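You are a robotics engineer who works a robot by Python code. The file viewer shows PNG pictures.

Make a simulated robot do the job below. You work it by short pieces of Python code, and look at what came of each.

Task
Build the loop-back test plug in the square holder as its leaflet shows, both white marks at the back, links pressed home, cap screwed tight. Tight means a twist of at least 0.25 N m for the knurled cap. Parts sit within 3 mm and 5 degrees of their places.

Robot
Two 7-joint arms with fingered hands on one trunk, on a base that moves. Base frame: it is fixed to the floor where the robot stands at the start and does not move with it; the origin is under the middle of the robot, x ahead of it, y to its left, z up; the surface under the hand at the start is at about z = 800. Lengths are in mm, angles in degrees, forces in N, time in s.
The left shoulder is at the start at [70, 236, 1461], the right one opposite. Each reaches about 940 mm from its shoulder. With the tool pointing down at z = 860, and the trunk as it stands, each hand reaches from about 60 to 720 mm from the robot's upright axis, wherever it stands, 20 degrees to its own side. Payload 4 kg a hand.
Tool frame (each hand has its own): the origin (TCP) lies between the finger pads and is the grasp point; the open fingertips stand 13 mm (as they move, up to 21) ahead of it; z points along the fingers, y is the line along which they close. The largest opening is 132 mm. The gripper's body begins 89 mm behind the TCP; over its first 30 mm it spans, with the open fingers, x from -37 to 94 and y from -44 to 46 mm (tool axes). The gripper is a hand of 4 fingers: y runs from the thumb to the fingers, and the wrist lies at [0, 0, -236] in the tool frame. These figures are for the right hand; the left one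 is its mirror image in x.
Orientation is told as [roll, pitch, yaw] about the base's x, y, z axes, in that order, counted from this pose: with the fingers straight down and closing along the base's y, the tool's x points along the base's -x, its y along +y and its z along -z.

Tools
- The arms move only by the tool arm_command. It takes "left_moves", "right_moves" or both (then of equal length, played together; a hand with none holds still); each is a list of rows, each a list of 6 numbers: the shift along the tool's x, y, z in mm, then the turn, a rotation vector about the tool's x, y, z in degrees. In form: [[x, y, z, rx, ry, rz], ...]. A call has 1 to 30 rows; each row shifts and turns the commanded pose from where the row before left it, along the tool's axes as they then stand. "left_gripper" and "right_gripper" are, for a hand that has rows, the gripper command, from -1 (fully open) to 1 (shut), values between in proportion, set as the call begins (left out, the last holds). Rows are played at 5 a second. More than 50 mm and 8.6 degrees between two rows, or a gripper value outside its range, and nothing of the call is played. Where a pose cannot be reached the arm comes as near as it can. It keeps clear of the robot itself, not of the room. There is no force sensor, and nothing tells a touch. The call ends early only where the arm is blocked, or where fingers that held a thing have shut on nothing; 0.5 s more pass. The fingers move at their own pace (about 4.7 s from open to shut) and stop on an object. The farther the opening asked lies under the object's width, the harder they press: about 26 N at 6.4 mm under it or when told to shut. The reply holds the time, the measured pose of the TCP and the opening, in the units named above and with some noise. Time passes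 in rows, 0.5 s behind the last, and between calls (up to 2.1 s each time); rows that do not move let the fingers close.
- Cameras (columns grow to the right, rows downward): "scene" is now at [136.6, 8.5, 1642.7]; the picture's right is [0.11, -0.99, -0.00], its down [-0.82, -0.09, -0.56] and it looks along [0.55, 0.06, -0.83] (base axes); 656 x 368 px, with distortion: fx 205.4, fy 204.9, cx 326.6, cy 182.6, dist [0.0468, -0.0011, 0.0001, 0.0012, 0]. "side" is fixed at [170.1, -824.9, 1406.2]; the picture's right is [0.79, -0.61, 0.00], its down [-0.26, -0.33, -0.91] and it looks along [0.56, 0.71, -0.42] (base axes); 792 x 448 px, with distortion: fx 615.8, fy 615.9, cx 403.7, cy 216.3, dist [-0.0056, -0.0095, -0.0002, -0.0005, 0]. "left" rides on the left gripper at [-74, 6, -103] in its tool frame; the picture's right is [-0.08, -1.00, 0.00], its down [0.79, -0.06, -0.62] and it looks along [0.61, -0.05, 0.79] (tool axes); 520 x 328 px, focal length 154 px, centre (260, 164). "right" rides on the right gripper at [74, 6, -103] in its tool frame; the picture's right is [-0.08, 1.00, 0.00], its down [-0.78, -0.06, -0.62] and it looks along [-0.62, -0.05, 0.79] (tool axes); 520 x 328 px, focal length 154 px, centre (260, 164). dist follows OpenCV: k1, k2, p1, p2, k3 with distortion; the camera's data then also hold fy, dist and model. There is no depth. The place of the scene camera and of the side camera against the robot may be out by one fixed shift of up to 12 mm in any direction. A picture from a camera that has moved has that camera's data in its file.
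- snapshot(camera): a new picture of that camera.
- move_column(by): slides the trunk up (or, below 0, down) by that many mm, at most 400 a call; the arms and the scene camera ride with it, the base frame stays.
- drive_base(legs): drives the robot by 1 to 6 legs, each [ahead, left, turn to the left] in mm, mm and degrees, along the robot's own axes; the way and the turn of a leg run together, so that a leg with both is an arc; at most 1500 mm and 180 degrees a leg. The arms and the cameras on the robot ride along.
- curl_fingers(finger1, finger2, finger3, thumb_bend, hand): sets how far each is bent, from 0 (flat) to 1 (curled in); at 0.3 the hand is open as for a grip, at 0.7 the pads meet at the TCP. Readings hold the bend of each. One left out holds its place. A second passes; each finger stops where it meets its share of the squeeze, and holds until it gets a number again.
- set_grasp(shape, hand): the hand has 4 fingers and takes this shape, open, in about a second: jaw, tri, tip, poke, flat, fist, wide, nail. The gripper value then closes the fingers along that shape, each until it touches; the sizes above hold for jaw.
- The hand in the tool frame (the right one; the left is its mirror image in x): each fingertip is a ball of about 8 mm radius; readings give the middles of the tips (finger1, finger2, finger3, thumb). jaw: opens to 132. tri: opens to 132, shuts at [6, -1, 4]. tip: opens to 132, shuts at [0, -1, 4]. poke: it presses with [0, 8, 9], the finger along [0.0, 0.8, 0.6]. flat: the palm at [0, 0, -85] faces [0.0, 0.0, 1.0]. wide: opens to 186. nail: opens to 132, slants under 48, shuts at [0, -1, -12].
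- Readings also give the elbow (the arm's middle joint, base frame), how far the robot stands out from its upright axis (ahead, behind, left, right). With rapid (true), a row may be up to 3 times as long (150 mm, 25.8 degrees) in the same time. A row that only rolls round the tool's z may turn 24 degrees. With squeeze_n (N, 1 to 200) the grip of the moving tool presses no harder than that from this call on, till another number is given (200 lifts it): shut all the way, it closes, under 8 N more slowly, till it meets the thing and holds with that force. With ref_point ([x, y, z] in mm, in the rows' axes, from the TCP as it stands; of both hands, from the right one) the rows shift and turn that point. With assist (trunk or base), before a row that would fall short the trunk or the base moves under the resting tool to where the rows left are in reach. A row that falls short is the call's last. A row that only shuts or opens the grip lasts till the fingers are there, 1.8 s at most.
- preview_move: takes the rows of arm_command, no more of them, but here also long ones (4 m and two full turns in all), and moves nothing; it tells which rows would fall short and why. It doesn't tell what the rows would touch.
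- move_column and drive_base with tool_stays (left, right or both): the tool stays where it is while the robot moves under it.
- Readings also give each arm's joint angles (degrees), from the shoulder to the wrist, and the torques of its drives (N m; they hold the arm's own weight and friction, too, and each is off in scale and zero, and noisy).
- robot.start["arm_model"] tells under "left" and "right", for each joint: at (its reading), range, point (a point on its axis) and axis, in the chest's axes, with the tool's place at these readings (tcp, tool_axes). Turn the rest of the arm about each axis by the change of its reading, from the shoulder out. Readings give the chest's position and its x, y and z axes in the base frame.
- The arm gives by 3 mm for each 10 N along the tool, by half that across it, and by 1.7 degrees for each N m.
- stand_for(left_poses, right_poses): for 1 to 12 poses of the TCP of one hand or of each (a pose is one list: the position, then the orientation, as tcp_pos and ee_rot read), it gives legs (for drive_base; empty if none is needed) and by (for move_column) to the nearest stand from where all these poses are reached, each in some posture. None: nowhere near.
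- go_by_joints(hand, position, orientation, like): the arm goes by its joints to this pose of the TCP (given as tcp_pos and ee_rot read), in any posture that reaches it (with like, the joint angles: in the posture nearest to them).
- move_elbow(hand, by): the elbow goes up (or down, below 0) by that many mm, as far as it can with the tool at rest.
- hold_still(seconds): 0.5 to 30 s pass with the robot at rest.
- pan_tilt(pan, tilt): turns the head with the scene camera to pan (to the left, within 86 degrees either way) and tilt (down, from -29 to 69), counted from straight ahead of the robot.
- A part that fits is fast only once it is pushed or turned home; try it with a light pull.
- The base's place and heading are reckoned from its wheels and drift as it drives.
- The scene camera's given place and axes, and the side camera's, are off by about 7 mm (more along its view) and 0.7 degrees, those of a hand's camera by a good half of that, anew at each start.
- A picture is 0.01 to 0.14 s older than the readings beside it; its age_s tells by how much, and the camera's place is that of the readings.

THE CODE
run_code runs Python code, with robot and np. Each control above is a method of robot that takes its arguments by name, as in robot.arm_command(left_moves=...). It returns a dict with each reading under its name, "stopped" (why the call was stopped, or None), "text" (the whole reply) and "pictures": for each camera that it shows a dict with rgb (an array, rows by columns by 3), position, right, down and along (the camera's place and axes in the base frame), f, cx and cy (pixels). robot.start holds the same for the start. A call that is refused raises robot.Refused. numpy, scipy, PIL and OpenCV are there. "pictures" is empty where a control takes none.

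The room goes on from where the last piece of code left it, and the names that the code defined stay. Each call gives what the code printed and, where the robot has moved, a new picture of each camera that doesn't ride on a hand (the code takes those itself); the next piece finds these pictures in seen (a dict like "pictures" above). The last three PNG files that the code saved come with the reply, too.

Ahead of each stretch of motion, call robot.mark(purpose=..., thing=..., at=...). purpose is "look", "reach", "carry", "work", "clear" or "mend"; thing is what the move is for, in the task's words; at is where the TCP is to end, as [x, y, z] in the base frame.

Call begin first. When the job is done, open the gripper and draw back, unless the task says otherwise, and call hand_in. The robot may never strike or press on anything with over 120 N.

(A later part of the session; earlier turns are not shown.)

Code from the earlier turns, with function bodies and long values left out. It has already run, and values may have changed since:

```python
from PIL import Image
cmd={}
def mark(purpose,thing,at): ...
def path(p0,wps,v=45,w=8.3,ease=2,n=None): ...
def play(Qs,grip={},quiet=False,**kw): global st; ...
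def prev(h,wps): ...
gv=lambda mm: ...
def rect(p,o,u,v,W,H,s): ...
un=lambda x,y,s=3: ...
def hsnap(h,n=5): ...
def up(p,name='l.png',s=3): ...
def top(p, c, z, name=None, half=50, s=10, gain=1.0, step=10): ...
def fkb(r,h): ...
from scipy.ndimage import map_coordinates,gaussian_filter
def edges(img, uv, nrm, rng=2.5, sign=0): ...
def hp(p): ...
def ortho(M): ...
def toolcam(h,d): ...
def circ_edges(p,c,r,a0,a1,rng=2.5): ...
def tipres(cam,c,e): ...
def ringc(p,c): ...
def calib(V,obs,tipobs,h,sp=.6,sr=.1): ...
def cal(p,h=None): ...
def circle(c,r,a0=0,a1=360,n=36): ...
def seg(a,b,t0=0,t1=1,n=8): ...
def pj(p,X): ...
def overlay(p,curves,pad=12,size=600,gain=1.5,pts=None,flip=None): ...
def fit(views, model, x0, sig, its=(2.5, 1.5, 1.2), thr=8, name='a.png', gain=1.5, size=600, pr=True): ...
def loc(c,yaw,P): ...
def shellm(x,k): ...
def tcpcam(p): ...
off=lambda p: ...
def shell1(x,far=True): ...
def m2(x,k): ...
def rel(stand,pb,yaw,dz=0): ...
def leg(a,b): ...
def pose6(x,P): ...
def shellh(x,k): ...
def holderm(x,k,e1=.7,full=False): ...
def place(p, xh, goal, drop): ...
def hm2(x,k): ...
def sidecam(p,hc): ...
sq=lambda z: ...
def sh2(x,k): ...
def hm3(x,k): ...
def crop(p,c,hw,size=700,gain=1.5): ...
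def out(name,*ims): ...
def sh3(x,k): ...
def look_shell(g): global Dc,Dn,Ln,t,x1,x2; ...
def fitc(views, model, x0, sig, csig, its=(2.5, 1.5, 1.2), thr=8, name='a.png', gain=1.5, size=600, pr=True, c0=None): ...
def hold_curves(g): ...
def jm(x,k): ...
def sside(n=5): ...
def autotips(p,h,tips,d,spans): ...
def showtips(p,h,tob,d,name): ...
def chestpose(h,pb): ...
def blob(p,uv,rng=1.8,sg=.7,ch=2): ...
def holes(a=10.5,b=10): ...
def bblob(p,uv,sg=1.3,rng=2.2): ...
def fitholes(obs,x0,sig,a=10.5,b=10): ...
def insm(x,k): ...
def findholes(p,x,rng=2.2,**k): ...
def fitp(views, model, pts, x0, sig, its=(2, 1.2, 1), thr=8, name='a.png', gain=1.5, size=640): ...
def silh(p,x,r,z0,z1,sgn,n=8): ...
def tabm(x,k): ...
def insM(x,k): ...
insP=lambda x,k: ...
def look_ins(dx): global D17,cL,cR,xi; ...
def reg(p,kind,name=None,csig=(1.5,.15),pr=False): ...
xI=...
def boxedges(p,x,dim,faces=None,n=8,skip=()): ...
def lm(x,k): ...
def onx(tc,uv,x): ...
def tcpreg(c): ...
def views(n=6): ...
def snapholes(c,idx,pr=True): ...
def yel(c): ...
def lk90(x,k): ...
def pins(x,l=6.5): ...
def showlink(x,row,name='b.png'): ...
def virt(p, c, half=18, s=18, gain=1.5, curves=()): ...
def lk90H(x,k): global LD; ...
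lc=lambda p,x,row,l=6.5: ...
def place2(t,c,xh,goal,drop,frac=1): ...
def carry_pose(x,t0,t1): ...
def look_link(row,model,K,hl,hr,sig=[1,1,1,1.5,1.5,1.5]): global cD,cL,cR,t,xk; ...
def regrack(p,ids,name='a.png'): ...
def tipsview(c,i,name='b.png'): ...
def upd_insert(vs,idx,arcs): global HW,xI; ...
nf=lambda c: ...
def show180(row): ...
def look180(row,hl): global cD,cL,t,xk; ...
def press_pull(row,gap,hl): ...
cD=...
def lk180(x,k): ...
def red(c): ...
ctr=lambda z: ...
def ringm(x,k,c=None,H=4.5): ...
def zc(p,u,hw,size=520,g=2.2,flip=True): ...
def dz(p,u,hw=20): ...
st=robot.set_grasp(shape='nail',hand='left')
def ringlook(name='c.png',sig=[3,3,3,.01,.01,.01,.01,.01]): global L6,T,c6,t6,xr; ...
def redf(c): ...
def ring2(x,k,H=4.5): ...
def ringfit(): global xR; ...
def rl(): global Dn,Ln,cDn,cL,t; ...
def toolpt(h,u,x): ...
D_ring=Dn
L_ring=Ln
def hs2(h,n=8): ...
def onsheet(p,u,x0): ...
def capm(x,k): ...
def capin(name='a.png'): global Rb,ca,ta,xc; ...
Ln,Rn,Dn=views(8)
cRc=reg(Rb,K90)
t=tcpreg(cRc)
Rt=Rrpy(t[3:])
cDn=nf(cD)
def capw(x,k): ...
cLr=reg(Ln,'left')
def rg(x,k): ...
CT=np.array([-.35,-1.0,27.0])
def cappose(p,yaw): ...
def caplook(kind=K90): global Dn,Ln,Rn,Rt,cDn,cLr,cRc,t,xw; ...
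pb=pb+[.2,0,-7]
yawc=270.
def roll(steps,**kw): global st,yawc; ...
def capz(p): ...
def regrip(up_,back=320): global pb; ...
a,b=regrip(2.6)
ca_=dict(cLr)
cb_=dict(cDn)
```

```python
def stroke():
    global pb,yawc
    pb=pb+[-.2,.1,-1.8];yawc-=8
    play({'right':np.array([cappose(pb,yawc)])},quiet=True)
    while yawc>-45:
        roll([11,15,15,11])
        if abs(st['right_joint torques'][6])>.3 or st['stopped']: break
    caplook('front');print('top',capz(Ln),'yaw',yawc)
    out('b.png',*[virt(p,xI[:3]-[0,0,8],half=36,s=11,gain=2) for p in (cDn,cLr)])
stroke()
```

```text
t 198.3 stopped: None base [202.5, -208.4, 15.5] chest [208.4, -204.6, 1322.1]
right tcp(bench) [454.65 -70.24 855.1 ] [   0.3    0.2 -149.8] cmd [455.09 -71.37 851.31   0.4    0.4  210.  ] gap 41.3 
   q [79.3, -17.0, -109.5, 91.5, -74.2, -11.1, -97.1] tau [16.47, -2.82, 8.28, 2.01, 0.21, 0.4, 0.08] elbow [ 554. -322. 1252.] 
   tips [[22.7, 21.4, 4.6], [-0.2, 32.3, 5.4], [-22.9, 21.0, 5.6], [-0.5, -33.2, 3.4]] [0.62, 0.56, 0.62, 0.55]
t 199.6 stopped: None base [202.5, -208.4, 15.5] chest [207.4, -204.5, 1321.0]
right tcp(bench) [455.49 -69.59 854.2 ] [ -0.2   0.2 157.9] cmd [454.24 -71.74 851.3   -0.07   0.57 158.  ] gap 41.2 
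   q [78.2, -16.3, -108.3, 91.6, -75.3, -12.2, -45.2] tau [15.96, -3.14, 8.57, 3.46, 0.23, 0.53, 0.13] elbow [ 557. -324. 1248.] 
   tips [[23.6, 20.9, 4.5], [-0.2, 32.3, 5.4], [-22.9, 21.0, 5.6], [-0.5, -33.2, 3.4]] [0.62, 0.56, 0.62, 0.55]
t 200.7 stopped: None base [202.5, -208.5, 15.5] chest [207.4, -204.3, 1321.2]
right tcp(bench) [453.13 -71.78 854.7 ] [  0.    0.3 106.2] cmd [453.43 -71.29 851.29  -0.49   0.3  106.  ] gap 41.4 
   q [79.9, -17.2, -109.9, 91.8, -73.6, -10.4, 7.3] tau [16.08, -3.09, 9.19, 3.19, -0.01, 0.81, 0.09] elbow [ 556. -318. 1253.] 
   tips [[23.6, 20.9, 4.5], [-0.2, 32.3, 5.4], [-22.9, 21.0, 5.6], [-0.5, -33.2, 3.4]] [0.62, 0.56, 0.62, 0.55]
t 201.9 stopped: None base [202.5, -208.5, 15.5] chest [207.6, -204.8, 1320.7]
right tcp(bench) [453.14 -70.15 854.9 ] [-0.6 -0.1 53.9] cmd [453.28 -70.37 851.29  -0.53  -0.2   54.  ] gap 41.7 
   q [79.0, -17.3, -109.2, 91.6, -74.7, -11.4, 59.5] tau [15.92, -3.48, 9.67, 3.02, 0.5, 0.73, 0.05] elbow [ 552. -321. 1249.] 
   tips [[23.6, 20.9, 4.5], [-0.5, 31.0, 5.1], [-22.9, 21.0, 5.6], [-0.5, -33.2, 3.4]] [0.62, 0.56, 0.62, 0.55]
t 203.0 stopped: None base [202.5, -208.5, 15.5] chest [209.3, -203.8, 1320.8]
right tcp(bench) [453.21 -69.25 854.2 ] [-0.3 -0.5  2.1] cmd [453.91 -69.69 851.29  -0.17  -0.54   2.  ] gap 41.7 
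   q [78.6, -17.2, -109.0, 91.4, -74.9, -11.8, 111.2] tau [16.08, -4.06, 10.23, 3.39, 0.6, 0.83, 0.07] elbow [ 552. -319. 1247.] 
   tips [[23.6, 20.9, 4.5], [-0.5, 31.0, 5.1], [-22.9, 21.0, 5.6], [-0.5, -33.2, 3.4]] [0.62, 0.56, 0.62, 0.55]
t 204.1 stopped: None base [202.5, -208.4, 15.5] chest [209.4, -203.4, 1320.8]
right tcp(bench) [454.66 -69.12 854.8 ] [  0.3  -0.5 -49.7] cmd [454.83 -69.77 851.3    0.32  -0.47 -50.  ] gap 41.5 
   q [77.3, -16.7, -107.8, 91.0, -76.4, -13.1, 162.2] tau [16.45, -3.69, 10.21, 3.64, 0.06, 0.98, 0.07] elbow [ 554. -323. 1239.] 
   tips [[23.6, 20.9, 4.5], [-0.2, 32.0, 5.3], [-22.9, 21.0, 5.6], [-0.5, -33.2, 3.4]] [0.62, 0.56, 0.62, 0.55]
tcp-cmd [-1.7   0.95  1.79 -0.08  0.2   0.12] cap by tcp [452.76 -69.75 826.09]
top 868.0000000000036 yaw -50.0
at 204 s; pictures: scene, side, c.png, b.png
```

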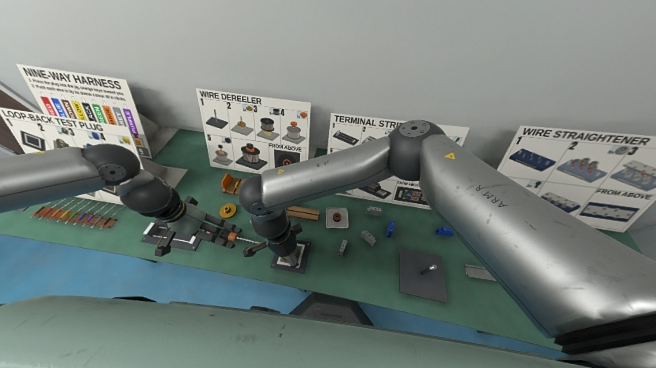

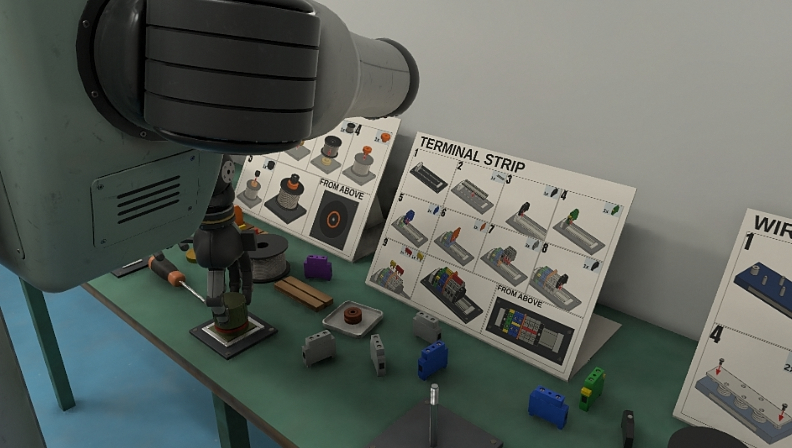

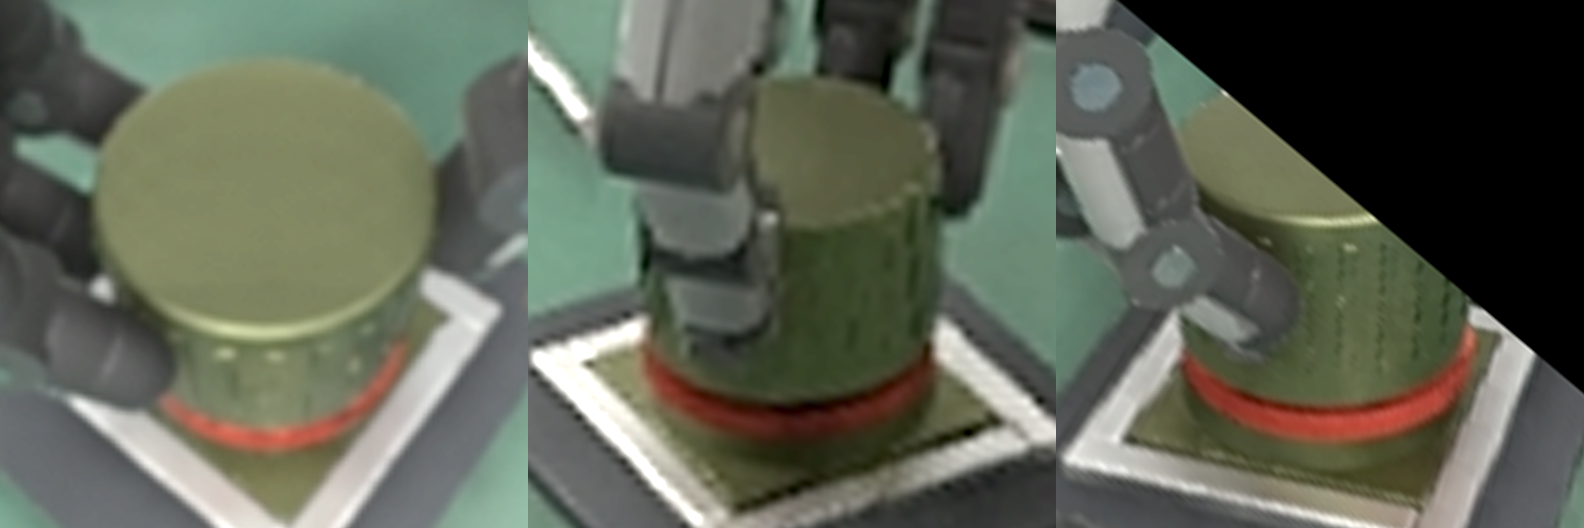

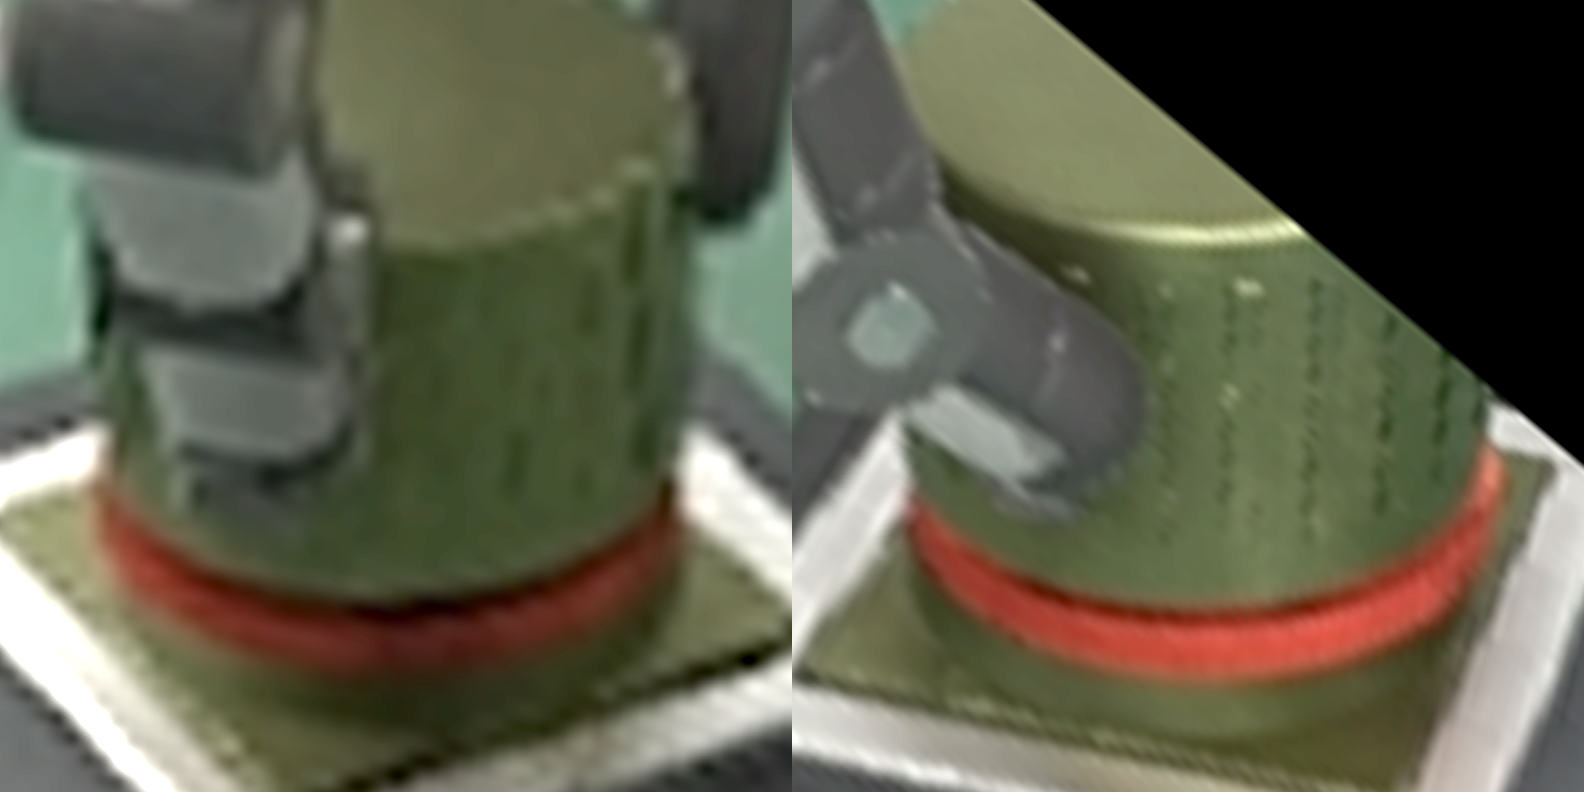

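```python
def capz(p):
    c=dict(cLr);zs=np.arange(854,868,.1);g=p['rgb'].astype(float).sum(2)
    f=lambda z:map_coordinates(g,pj(c,circle((452.8,-70.1,z),26.8,72,105,20)).T[::-1],order=3,mode='nearest').mean()
    v=[f(z)-.5*(f(z+1.5)+f(z-1.5)) for z in zs]
    return round(zs[int(np.argmax(v))],1)
def regrip(d,back=320):
    global pb
    p0=pb.copy();pb=pb+d
    play({'right':np.array([cappose(p0+np.array(d)*z,yawc) for z in (.5,1,1,1)])},{'right':gv(64)},quiet=True)
    n=int(np.ceil((back-24)/23.5));roll([-12]+[-(back-24)/n]*n+[-12])
    a=hsnap('left',6);b=sside(6);print('top free',capz(a))
    play({'right':np.array([cappose(pb,yawc)]*2)},{'right':1},squeeze_n=26)
    ca_=dict(cLr);ca_['rgb']=a['rgb'];cb_=dict(cDn);cb_['rgb']=b['rgb']
    out('a.png',*[virt(p,xI[:3]-[0,0,8],half=36,s=11,gain=2) for p in (cb_,ca_)])
def stroke(steps):
    global pb,yawc
    pb=pb+[0,0,-1.8];yawc-=8
    play({'right':np.array([cappose(pb,yawc)])},quiet=True)
    while yawc>-45:
        roll(steps)
        if abs(st['right_joint torques'][6])>.3 or st['stopped']: break
    caplook('front');print('top',capz(Ln),'yaw',yawc)
    out('b.png',*[virt(p,xI[:3]-[0,0,8],half=36,s=11,gain=2) for p in (cDn,cLr)])
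regrip([.4,-.35,.5])
stroke([11,16,17,17,16,16,11])
```

```text
t 209.5 stopped: None base [202.5, -208.5, 15.5] chest [207.4, -203.7, 1319.7]
right tcp(bench) [455.25 -71.89 855.1 ] [  0.3   0.  -89.5] cmd [455.69 -70.68 851.81   0.55  -0.15 270.  ] gap 64.7 
   q [87.7, -20.0, -116.4, 93.8, -64.8, -4.2, -152.7] tau [19.55, -0.66, 9.77, 0.55, 0.09, 0.08, 0.1] elbow [ 554. -307. 1293.] 
   tips [[23.0, 39.7, 4.8], [-0.1, 40.0, 5.0], [-23.4, 40.6, 4.5], [-0.1, -42.3, 3.3]] [0.51, 0.5, 0.51, 0.5]
top free 862.2
t 211.6 stopped: None base [202.5, -208.5, 15.5] chest [207.6, -203.7, 1319.7]
right tcp(bench) [455.29 -71.69 854.9 ] [  0.3  -0.1 -89.7] cmd [455.69 -70.68 851.81   0.55  -0.15 270.  ] gap 42.3 
   q [87.6, -20.0, -116.4, 93.8, -64.8, -4.2, -152.5] tau [19.27, -0.62, 9.8, 0.72, 0.03, -0.09, -0.01] elbow [ 553. -306. 1291.] 
   tips [[22.7, 22.3, 4.6], [-0.1, 32.4, 5.3], [-22.7, 21.2, 5.6], [-0.7, -32.6, 3.2]] [0.61, 0.56, 0.62, 0.55]
t 214.1 stopped: None base [202.5, -208.4, 15.5] chest [207.9, -203.9, 1319.5]
right tcp(bench) [453.69 -69.95 853.5 ] [  0.2   0.2 158. ] cmd [454.64 -72.09 850.    -0.07   0.57 158.  ] gap 41.8 
   q [78.4, -16.7, -108.6, 91.3, -75.3, -11.7, -45.5] tau [17.72, -2.85, 8.6, 2.22, -0.73, 0.27, 0.07] elbow [ 554. -321. 1244.] 
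   tips [[22.7, 22.3, 4.6], [-0.4, 31.2, 5.0], [-22.7, 21.2, 5.6], [-0.7, -32.6, 3.2]] [0.62, 0.56, 0.62, 0.55]
t 215.8 stopped: None base [202.5, -208.5, 15.5] chest [209.0, -203.7, 1321.9]
right tcp(bench) [453.86 -68.56 852.9 ] [-0.4  0.  54. ] cmd [453.68 -70.72 849.99  -0.53  -0.2   54.  ] gap 41.6 
   q [79.3, -17.1, -109.8, 91.4, -73.8, -11.0, 59.0] tau [16.63, -2.43, 8.74, 3.64, -0.37, 1.0, 0.11] elbow [ 554. -317. 1251.] 
   tips [[22.7, 22.3, 4.6], [-0.4, 31.2, 5.0], [-22.7, 21.2, 5.6], [-0.7, -32.6, 3.2]] [0.62, 0.56, 0.63, 0.55]
t 217.5 stopped: None base [202.4, -208.5, 15.5] chest [209.5, -203.2, 1320.8]
right tcp(bench) [455.32 -69.96 853.1 ] [  0.1  -0.3 -49.9] cmd [455.23 -70.12 850.     0.32  -0.47 -50.  ] gap 41.5 
   q [77.3, -16.2, -107.9, 91.0, -76.0, -12.9, 161.7] tau [18.73, -3.02, 10.22, 2.62, -0.37, 0.25, 0.08] elbow [ 554. -325. 1242.] 
   tips [[22.7, 22.3, 4.6], [-0.4, 31.2, 5.0], [-22.7, 21.2, 5.6], [-0.7, -32.6, 3.2]] [0.62, 0.56, 0.62, 0.55]
tcp-cmd [-0.61  0.25  1.58 -0.24  0.31  0.07] cap by tcp [454.16 -70.81 824.59]
top 860.6 yaw -50.0
at 217 s; pictures: scene, side, a.png, c.png, b.png
```

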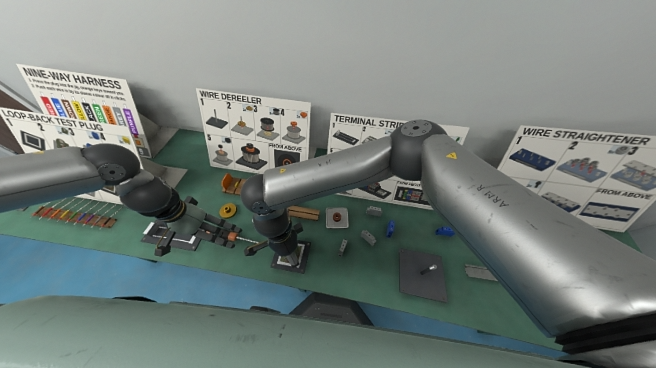

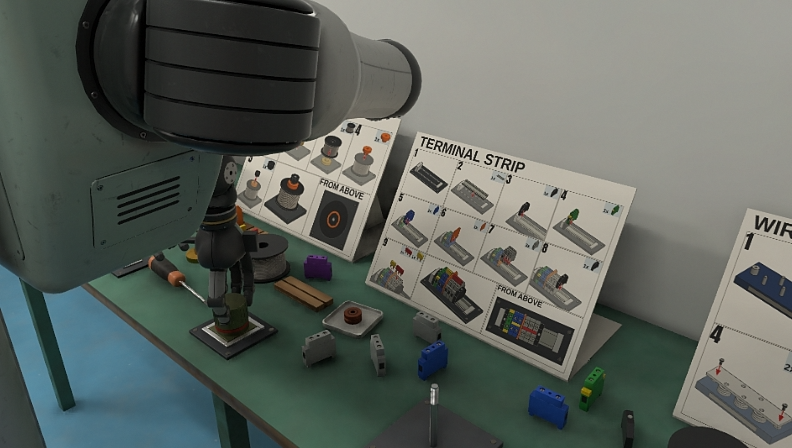

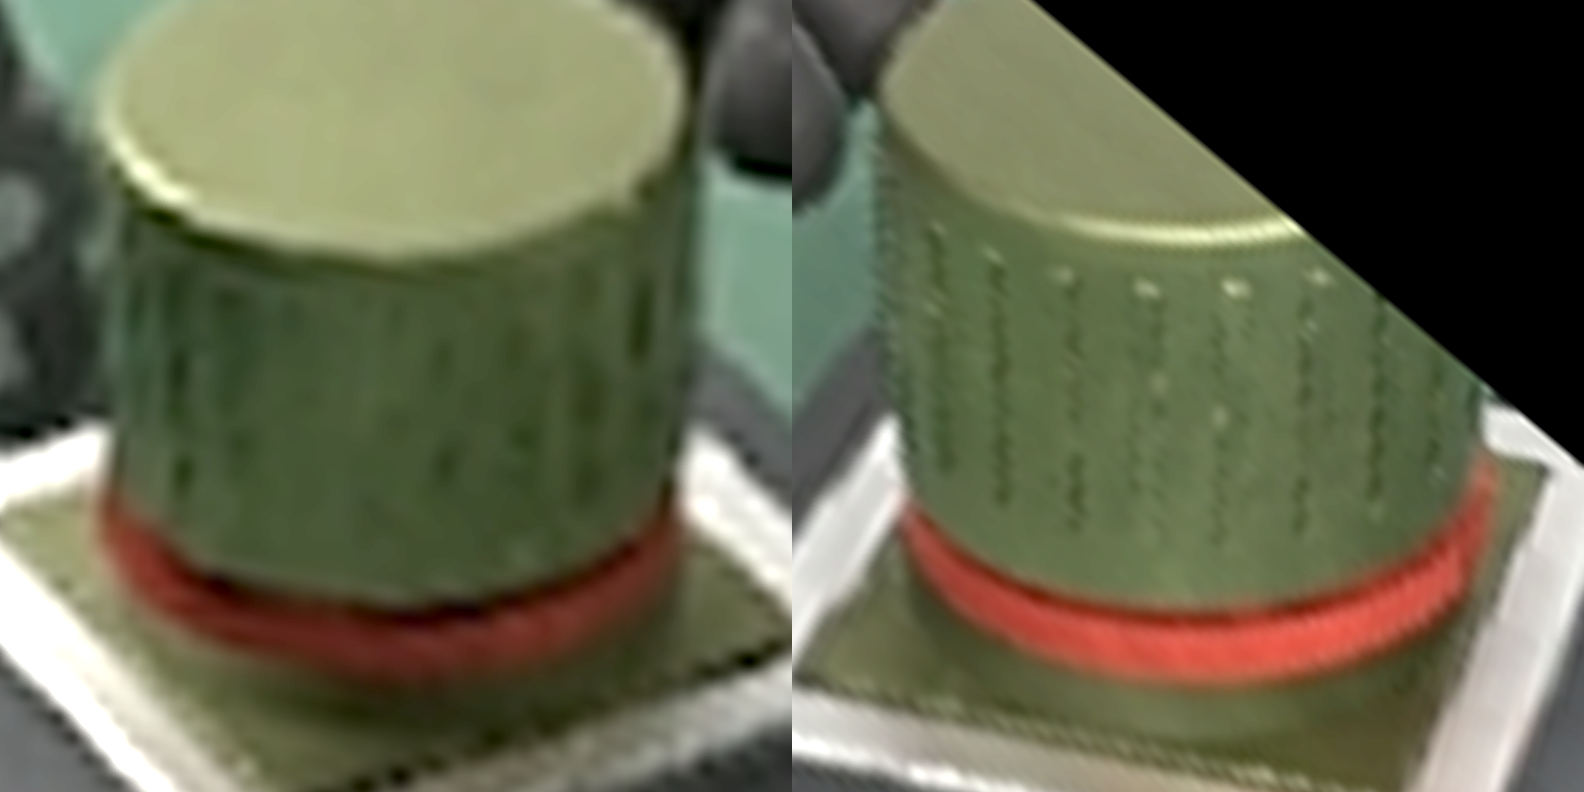

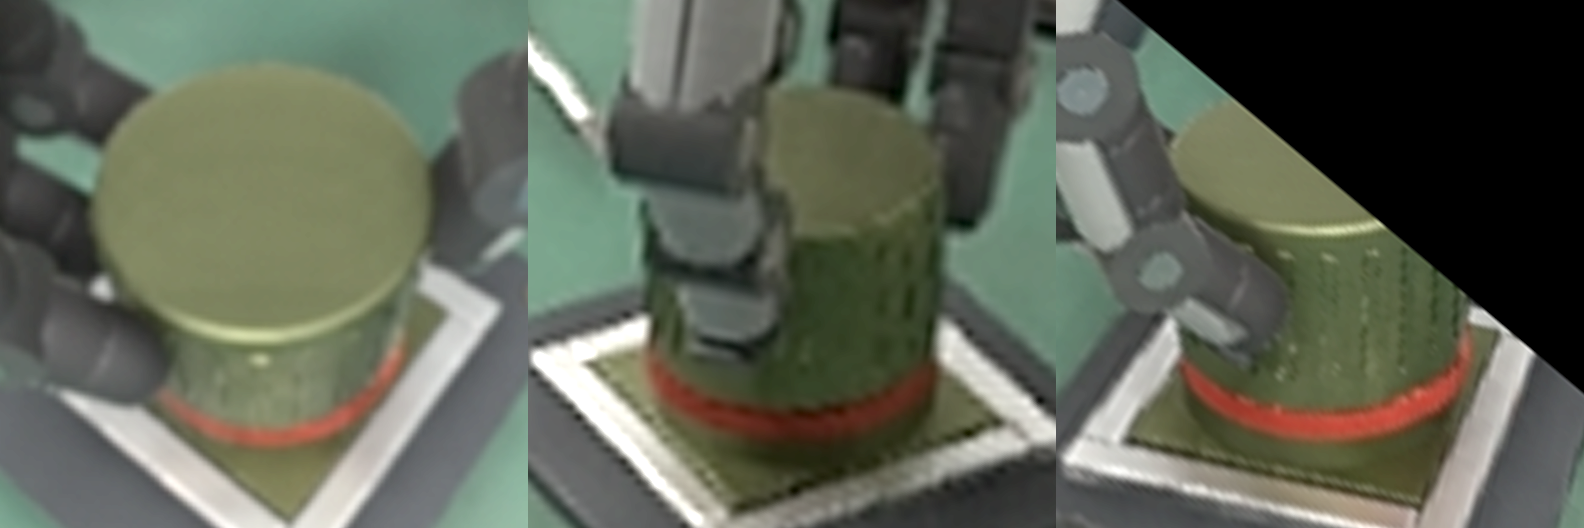

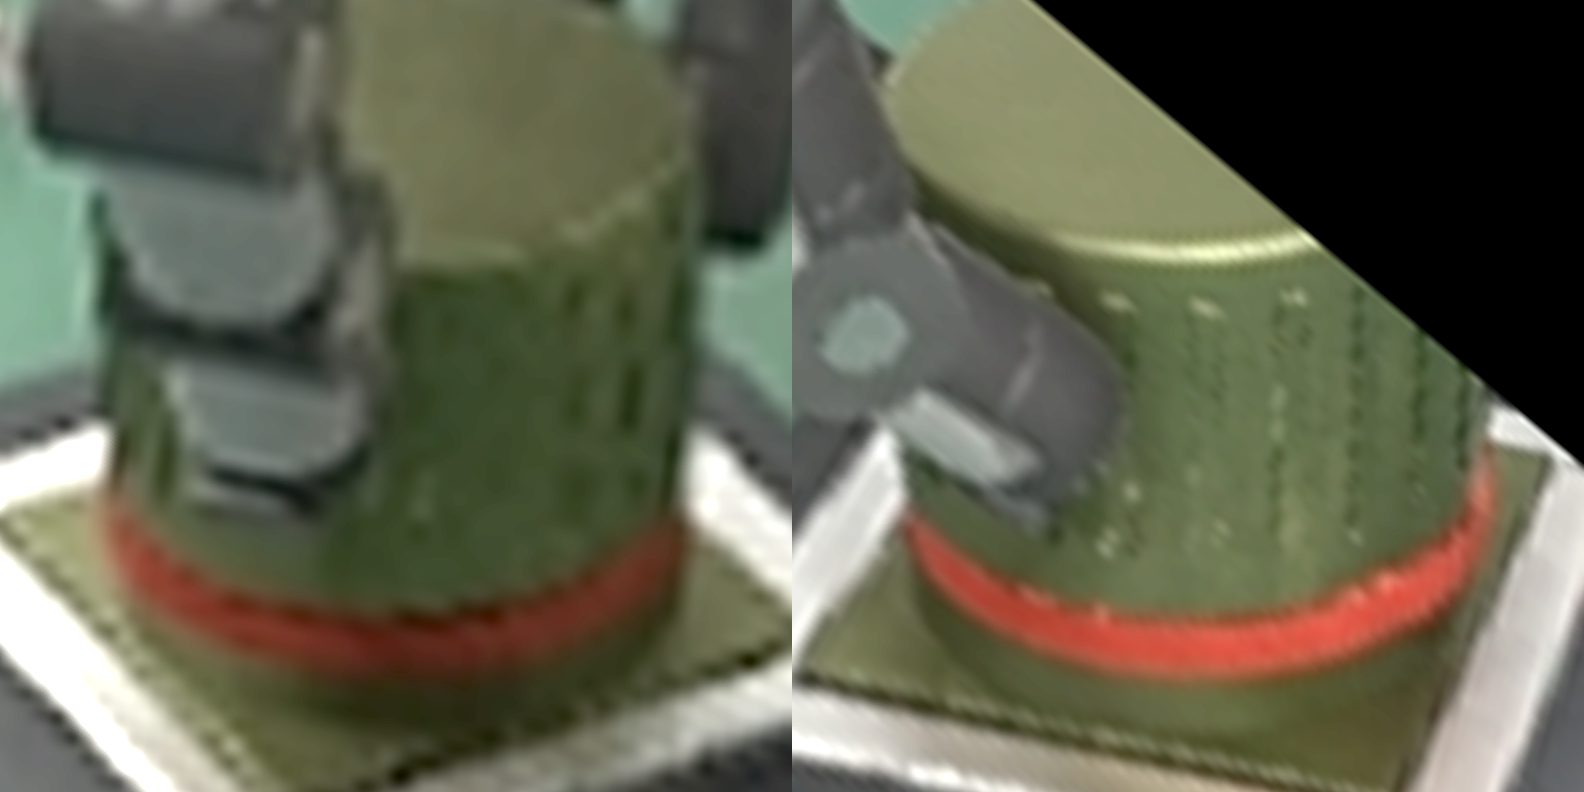

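```python
regrip([-.2,.2,0])
pb=pb+[0,0,.4]
stroke([11,14,10])
```

```text
t 222.8 stopped: None base [202.5, -208.5, 15.5] chest [206.9, -204.2, 1323.9]
right tcp(bench) [455.01 -71.02 852.4 ] [  0.2  -0.1 -89.5] cmd [455.49 -70.48 850.01   0.55  -0.15 270.  ] gap 64.2 
   q [86.8, -20.1, -116.9, 93.0, -64.5, -4.7, -153.3] tau [19.64, -0.79, 9.5, 1.26, 0.02, 0.05, 0.05] elbow [ 553. -305. 1291.] 
   tips [[23.4, 39.8, 4.8], [1.0, 39.9, 5.5], [-22.7, 40.1, 4.8], [0.2, -42.1, 3.0]] [0.51, 0.5, 0.5, 0.5]
top free 861.1
t 224.9 stopped: None base [202.5, -208.5, 15.5] chest [207.1, -204.3, 1323.9]
right tcp(bench) [455.09 -71.14 852.  ] [  0.2  -0.1 -89.8] cmd [455.49 -70.48 850.01   0.55  -0.15 270.  ] gap 41.8 
   q [86.7, -20.1, -116.9, 93.0, -64.5, -4.8, -153.0] tau [19.27, -1.39, 9.91, 1.02, 0.08, 0.03, -0.02] elbow [ 555. -305. 1292.] 
   tips [[23.0, 22.3, 4.8], [-0.1, 31.6, 5.2], [-22.2, 22.2, 5.0], [0.4, -32.7, 2.9]] [0.62, 0.56, 0.62, 0.55]
t 226.4 stopped: None base [202.5, -208.4, 15.5] chest [207.3, -204.3, 1323.9]
right tcp(bench) [455.93 -70.49 851.8 ] [   0.1    0.1 -132.9] cmd [455.46 -71.26 848.61   0.5    0.27 227.  ] gap 42.1 
   q [81.1, -17.6, -112.0, 91.9, -71.0, -9.6, -113.2] tau [17.0, -2.39, 9.25, 2.89, 0.06, 0.51, 0.07] elbow [ 553. -318. 1265.] 
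   tips [[23.0, 22.3, 4.8], [-0.1, 31.6, 5.2], [-23.2, 21.4, 4.6], [0.4, -32.7, 2.9]] [0.62, 0.56, 0.62, 0.55]
t 227.3 stopped: None base [202.5, -208.4, 15.5] chest [208.9, -205.5, 1320.9]
right tcp(bench) [453.87 -70.09 851.9 ] [   0.2    0.1 -167.5] cmd [455.04 -71.73 848.61   0.26   0.51 192.  ] gap 42.1 
   q [79.8, -17.2, -110.3, 91.5, -73.3, -10.4, -79.2] tau [17.65, -2.36, 9.91, 2.52, 0.03, 0.39, 0.1] elbow [ 556. -320. 1252.] 
   tips [[23.0, 22.3, 4.8], [0.6, 31.1, 4.8], [-23.2, 21.4, 4.6], [0.4, -32.7, 2.9]] [0.62, 0.56, 0.62, 0.55]
t 228.2 stopped: None base [202.4, -208.4, 15.5] chest [209.3, -205.6, 1321.2]
right tcp(bench) [453.61 -70.35 851.4 ] [  0.    0.1 157.1] cmd [454.42 -71.89 848.6   -0.08   0.56 157.  ] gap 42.1 
   q [78.1, -16.5, -108.8, 91.4, -74.9, -12.1, -44.6] tau [16.81, -3.18, 8.56, 2.75, -0.68, 0.57, 0.08] elbow [ 554. -323. 1247.] 
   tips [[23.0, 22.3, 4.8], [0.6, 31.1, 4.8], [-23.2, 21.4, 4.6], [0.4, -32.7, 2.9]] [0.62, 0.56, 0.62, 0.55]
t 229.1 stopped: None base [202.5, -208.4, 15.5] chest [208.9, -205.3, 1321.3]
right tcp(bench) [453.36 -70.09 851.5 ] [ -0.1   0.3 122.3] cmd [453.83 -71.66 848.59  -0.39   0.42 122.  ] gap 41.4 
   q [79.1, -16.9, -109.8, 91.7, -73.8, -11.3, -9.2] tau [16.26, -2.28, 8.74, 3.39, -0.46, 1.02, 0.51] elbow [ 554. -320. 1253.] 
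   tips [[23.6, 20.8, 5.3], [0.6, 31.1, 4.8], [-23.2, 21.4, 4.6], [0.4, -32.7, 2.9]] [0.62, 0.56, 0.62, 0.55]
tcp-cmd [-2.34 -0.08  5.04  0.33 -0.21  0.28] cap by tcp [452.22 -70.97 826.63]
top 861.2 yaw 122.0
at 229 s; pictures: scene, side, a.png, c.png, b.png
```

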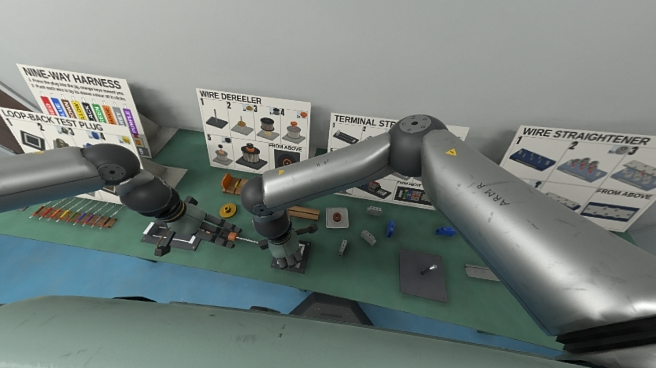

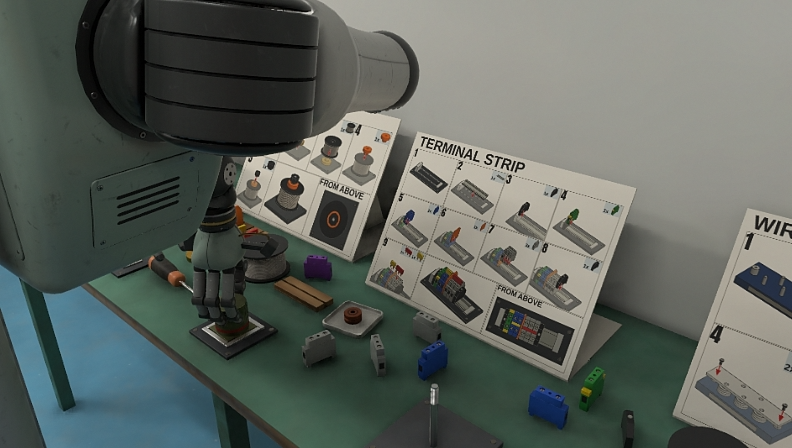

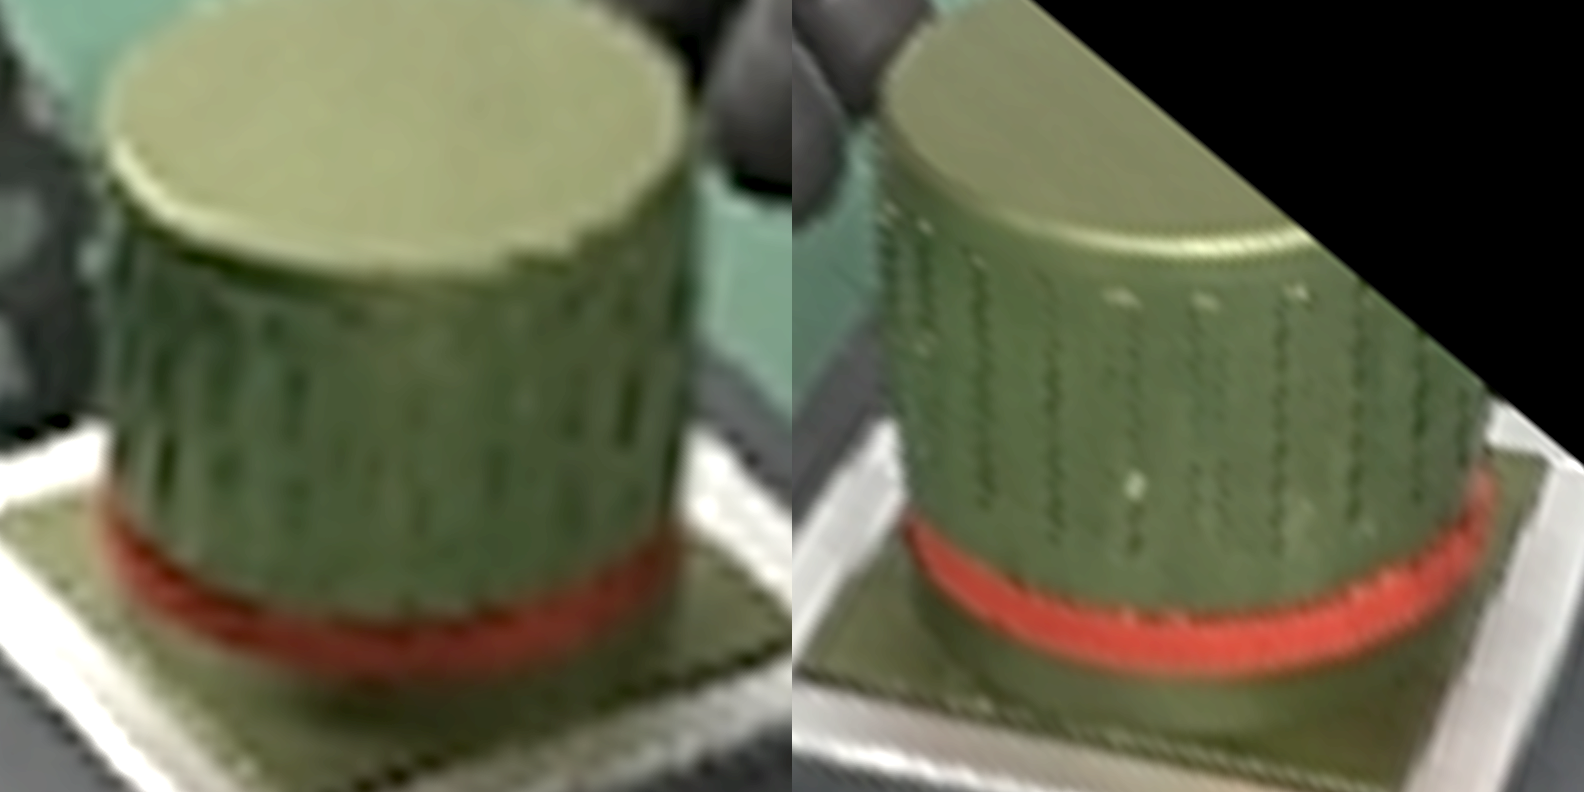

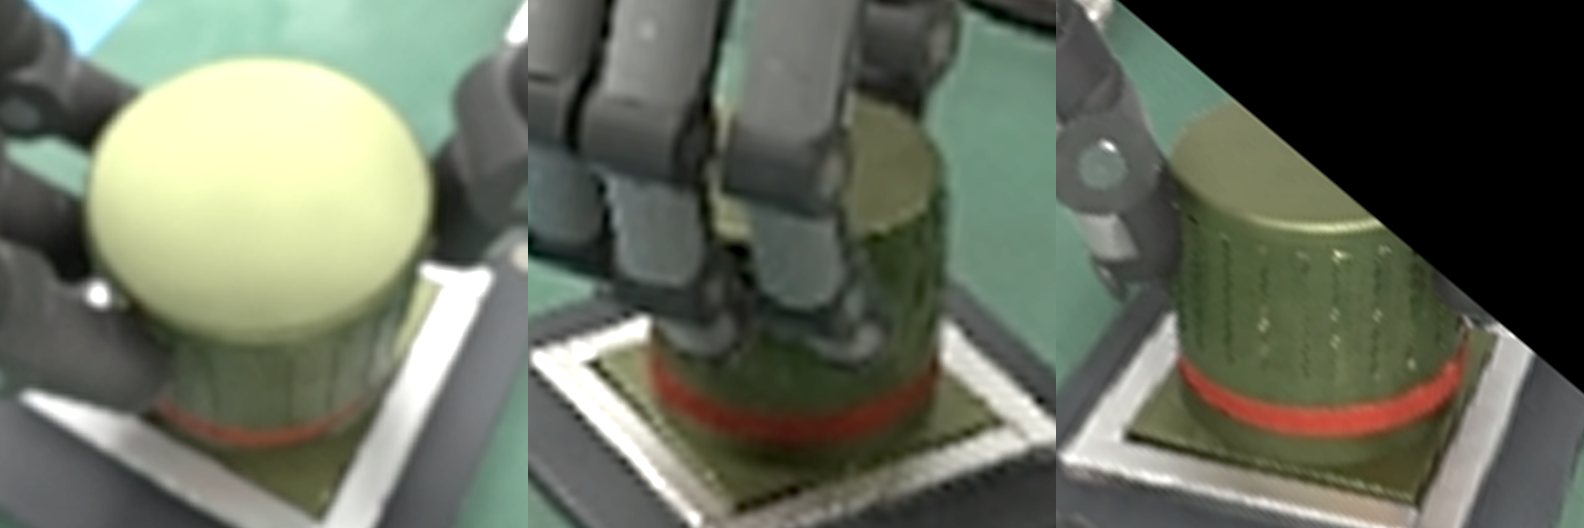

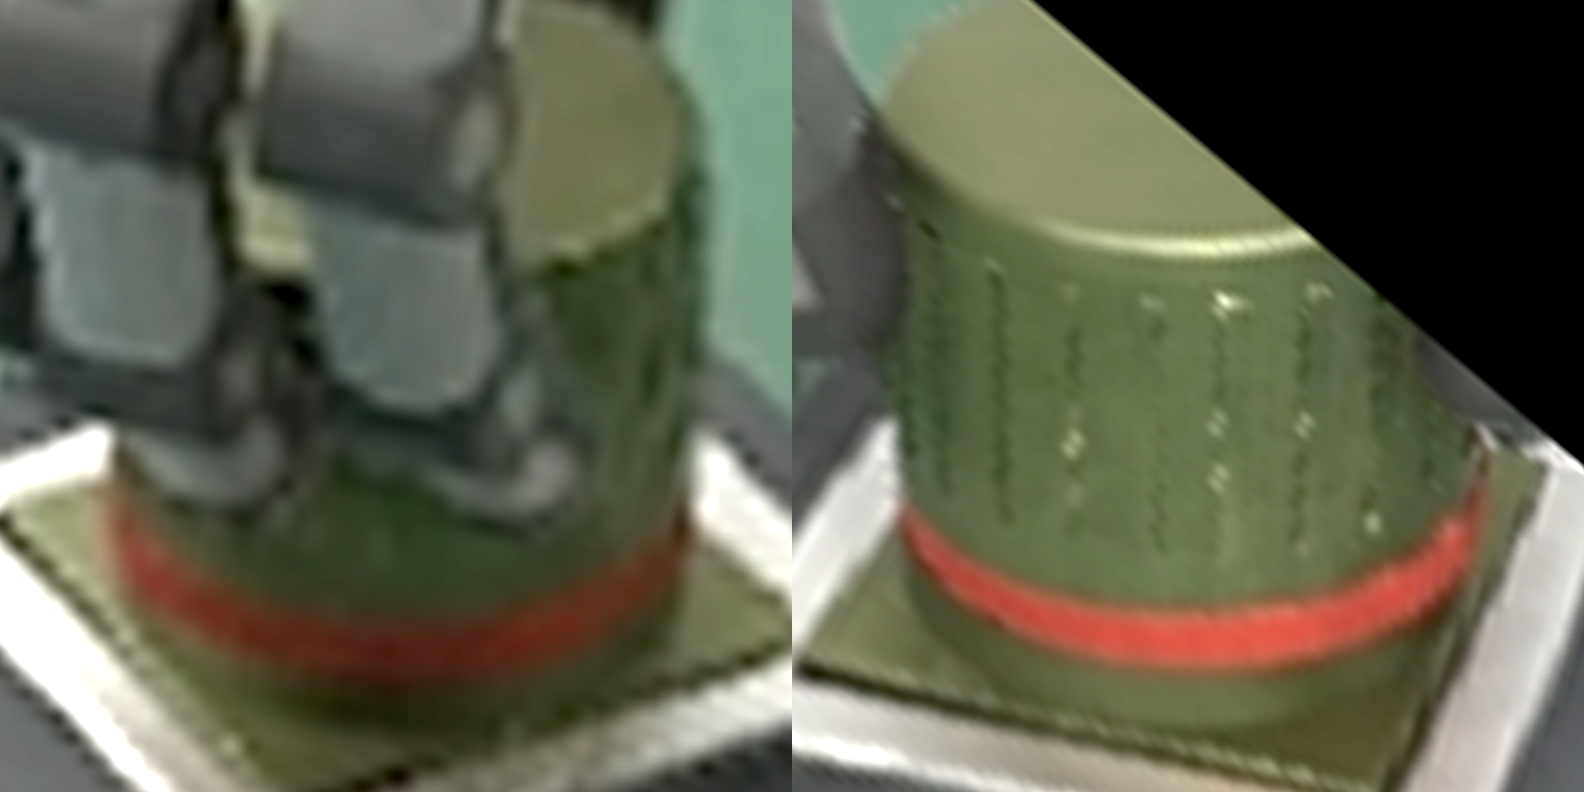

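```python
roll([3,3])
caplook('right');print('top',capz(Ln))
```

```text
t 229.7 stopped: None base [202.5, -208.4, 15.5] chest [209.3, -205.3, 1321.4]
right tcp(bench) [453.28 -70.48 851.5 ] [ -0.2   0.1 116.7] cmd [453.75 -71.58 848.59  -0.43   0.38 116.  ] gap 41.4 
   q [78.4, -16.6, -109.2, 91.7, -74.5, -12.0, -3.9] tau [15.92, -2.63, 7.95, 3.01, -0.95, 1.16, 0.64] elbow [ 555. -323. 1244.] 
   tips [[23.6, 20.8, 5.3], [0.6, 31.1, 4.8], [-23.2, 21.4, 4.6], [0.4, -33.9, 2.6]] [0.62, 0.56, 0.62, 0.55]
tcp-cmd [ 5.49  0.22  1.36  0.16 -0.05  0.74] cap by tcp [460.15 -70.68 822.96]
top 861.2
at 230 s; pictures: scene, side, c.png
```

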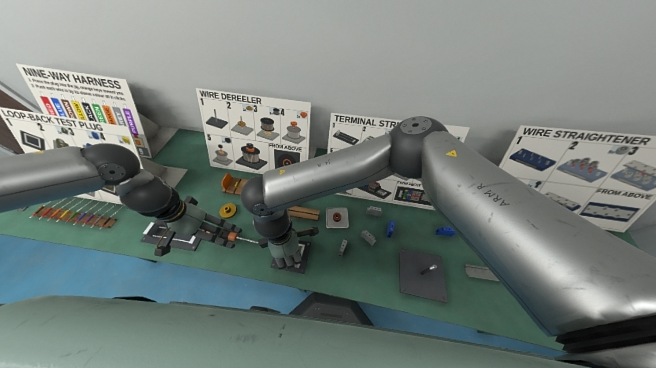

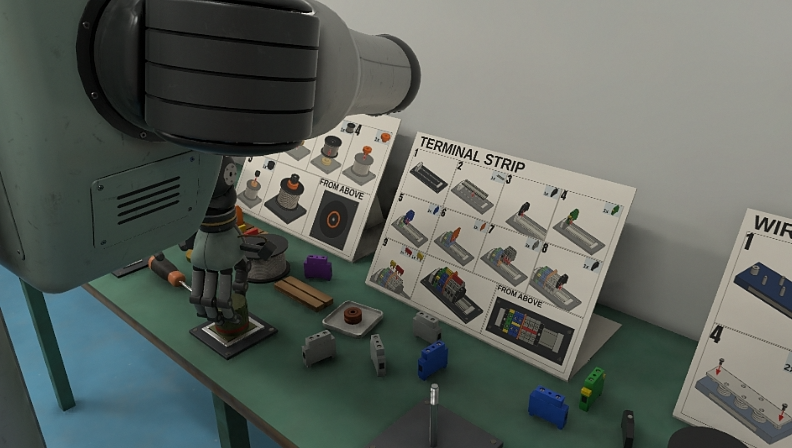

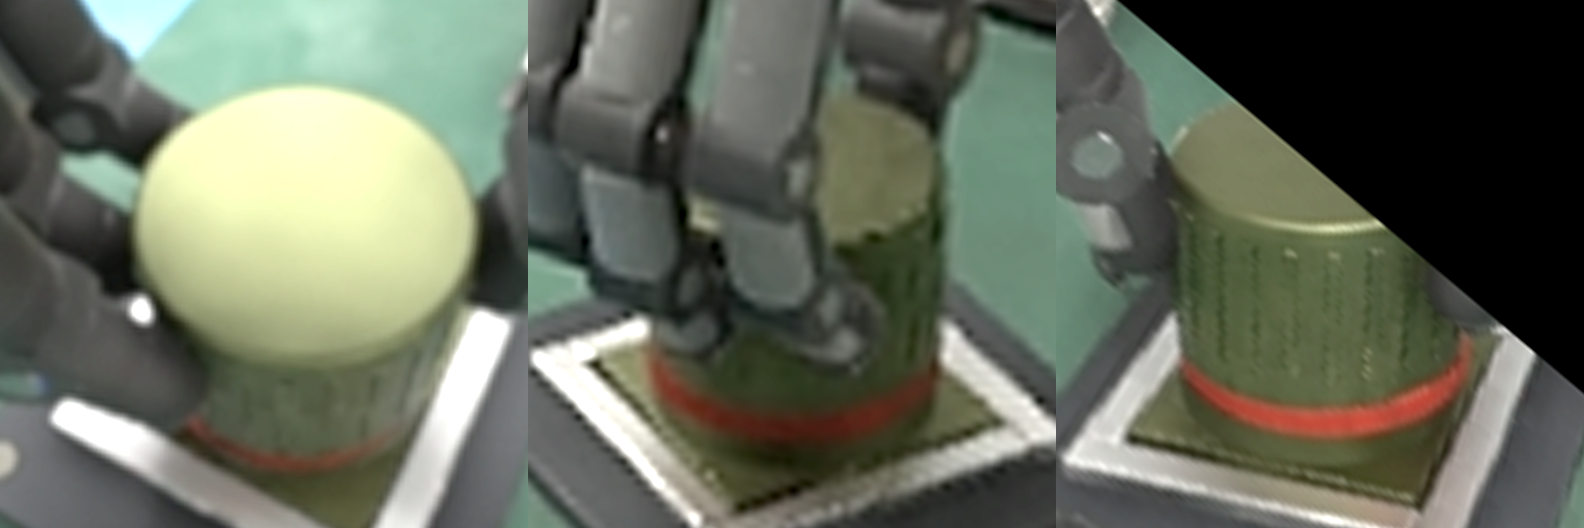

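```python
c=cmd['right'].copy()
mark('clear','knurled cap',np.array([450,-190,935]))
Q=np.vstack([[c+[0,0,z,0,0,0] for z in (0,.5,1,1.2,1.5)],path(c+[0,0,1.5,0,0,0],[(453.7,-72,890,116),(452,-110,925,116),(450,-190,935,116)],v=22)])
play({'right':Q},{'right':gv(70)})
Ln,Rn,Dn=views(10)
cLf=reg(Ln,'left');cDn=nf(cD);cDn['rgb']=Dn['rgb']
cL0_=reg(L_ring,'left');cD0_=dict(cDn);cD0_['rgb']=D_ring['rgb']
Image.fromarray(np.vstack([np.hstack([virt(p,xI[:3]-[0,0,10],half=56,s=6.5,gain=1.6) for p in ps]) for ps in ((cDn,cLf),(cD0_,cL0_))])).save('a.png')
up(Ln,'b.png')
```

```text
t 234.1 stopped: None base [202.5, -208.5, 15.5] chest [207.0, -205.8, 1320.1]
right tcp(bench) [ 449.41 -189.43  937.6 ] [  0.3  -0.2 116.2] cmd [ 450. -190.  935.    0.    0.  116.] gap 70.5 
   q [96.1, -0.3, -108.6, 123.7, -70.9, -5.1, 10.2] tau [20.34, -0.4, 8.85, 0.7, -0.17, 0.16, 0.02] elbow [ 591. -416. 1345.] 
   tips [[22.9, 42.7, 4.5], [-0.3, 44.1, 5.0], [-22.9, 43.7, 5.2], [0.0, -45.2, 3.2]] [0.49, 0.48, 0.49, 0.49]
at 234 s; pictures: scene, side, a.png, b.png
```

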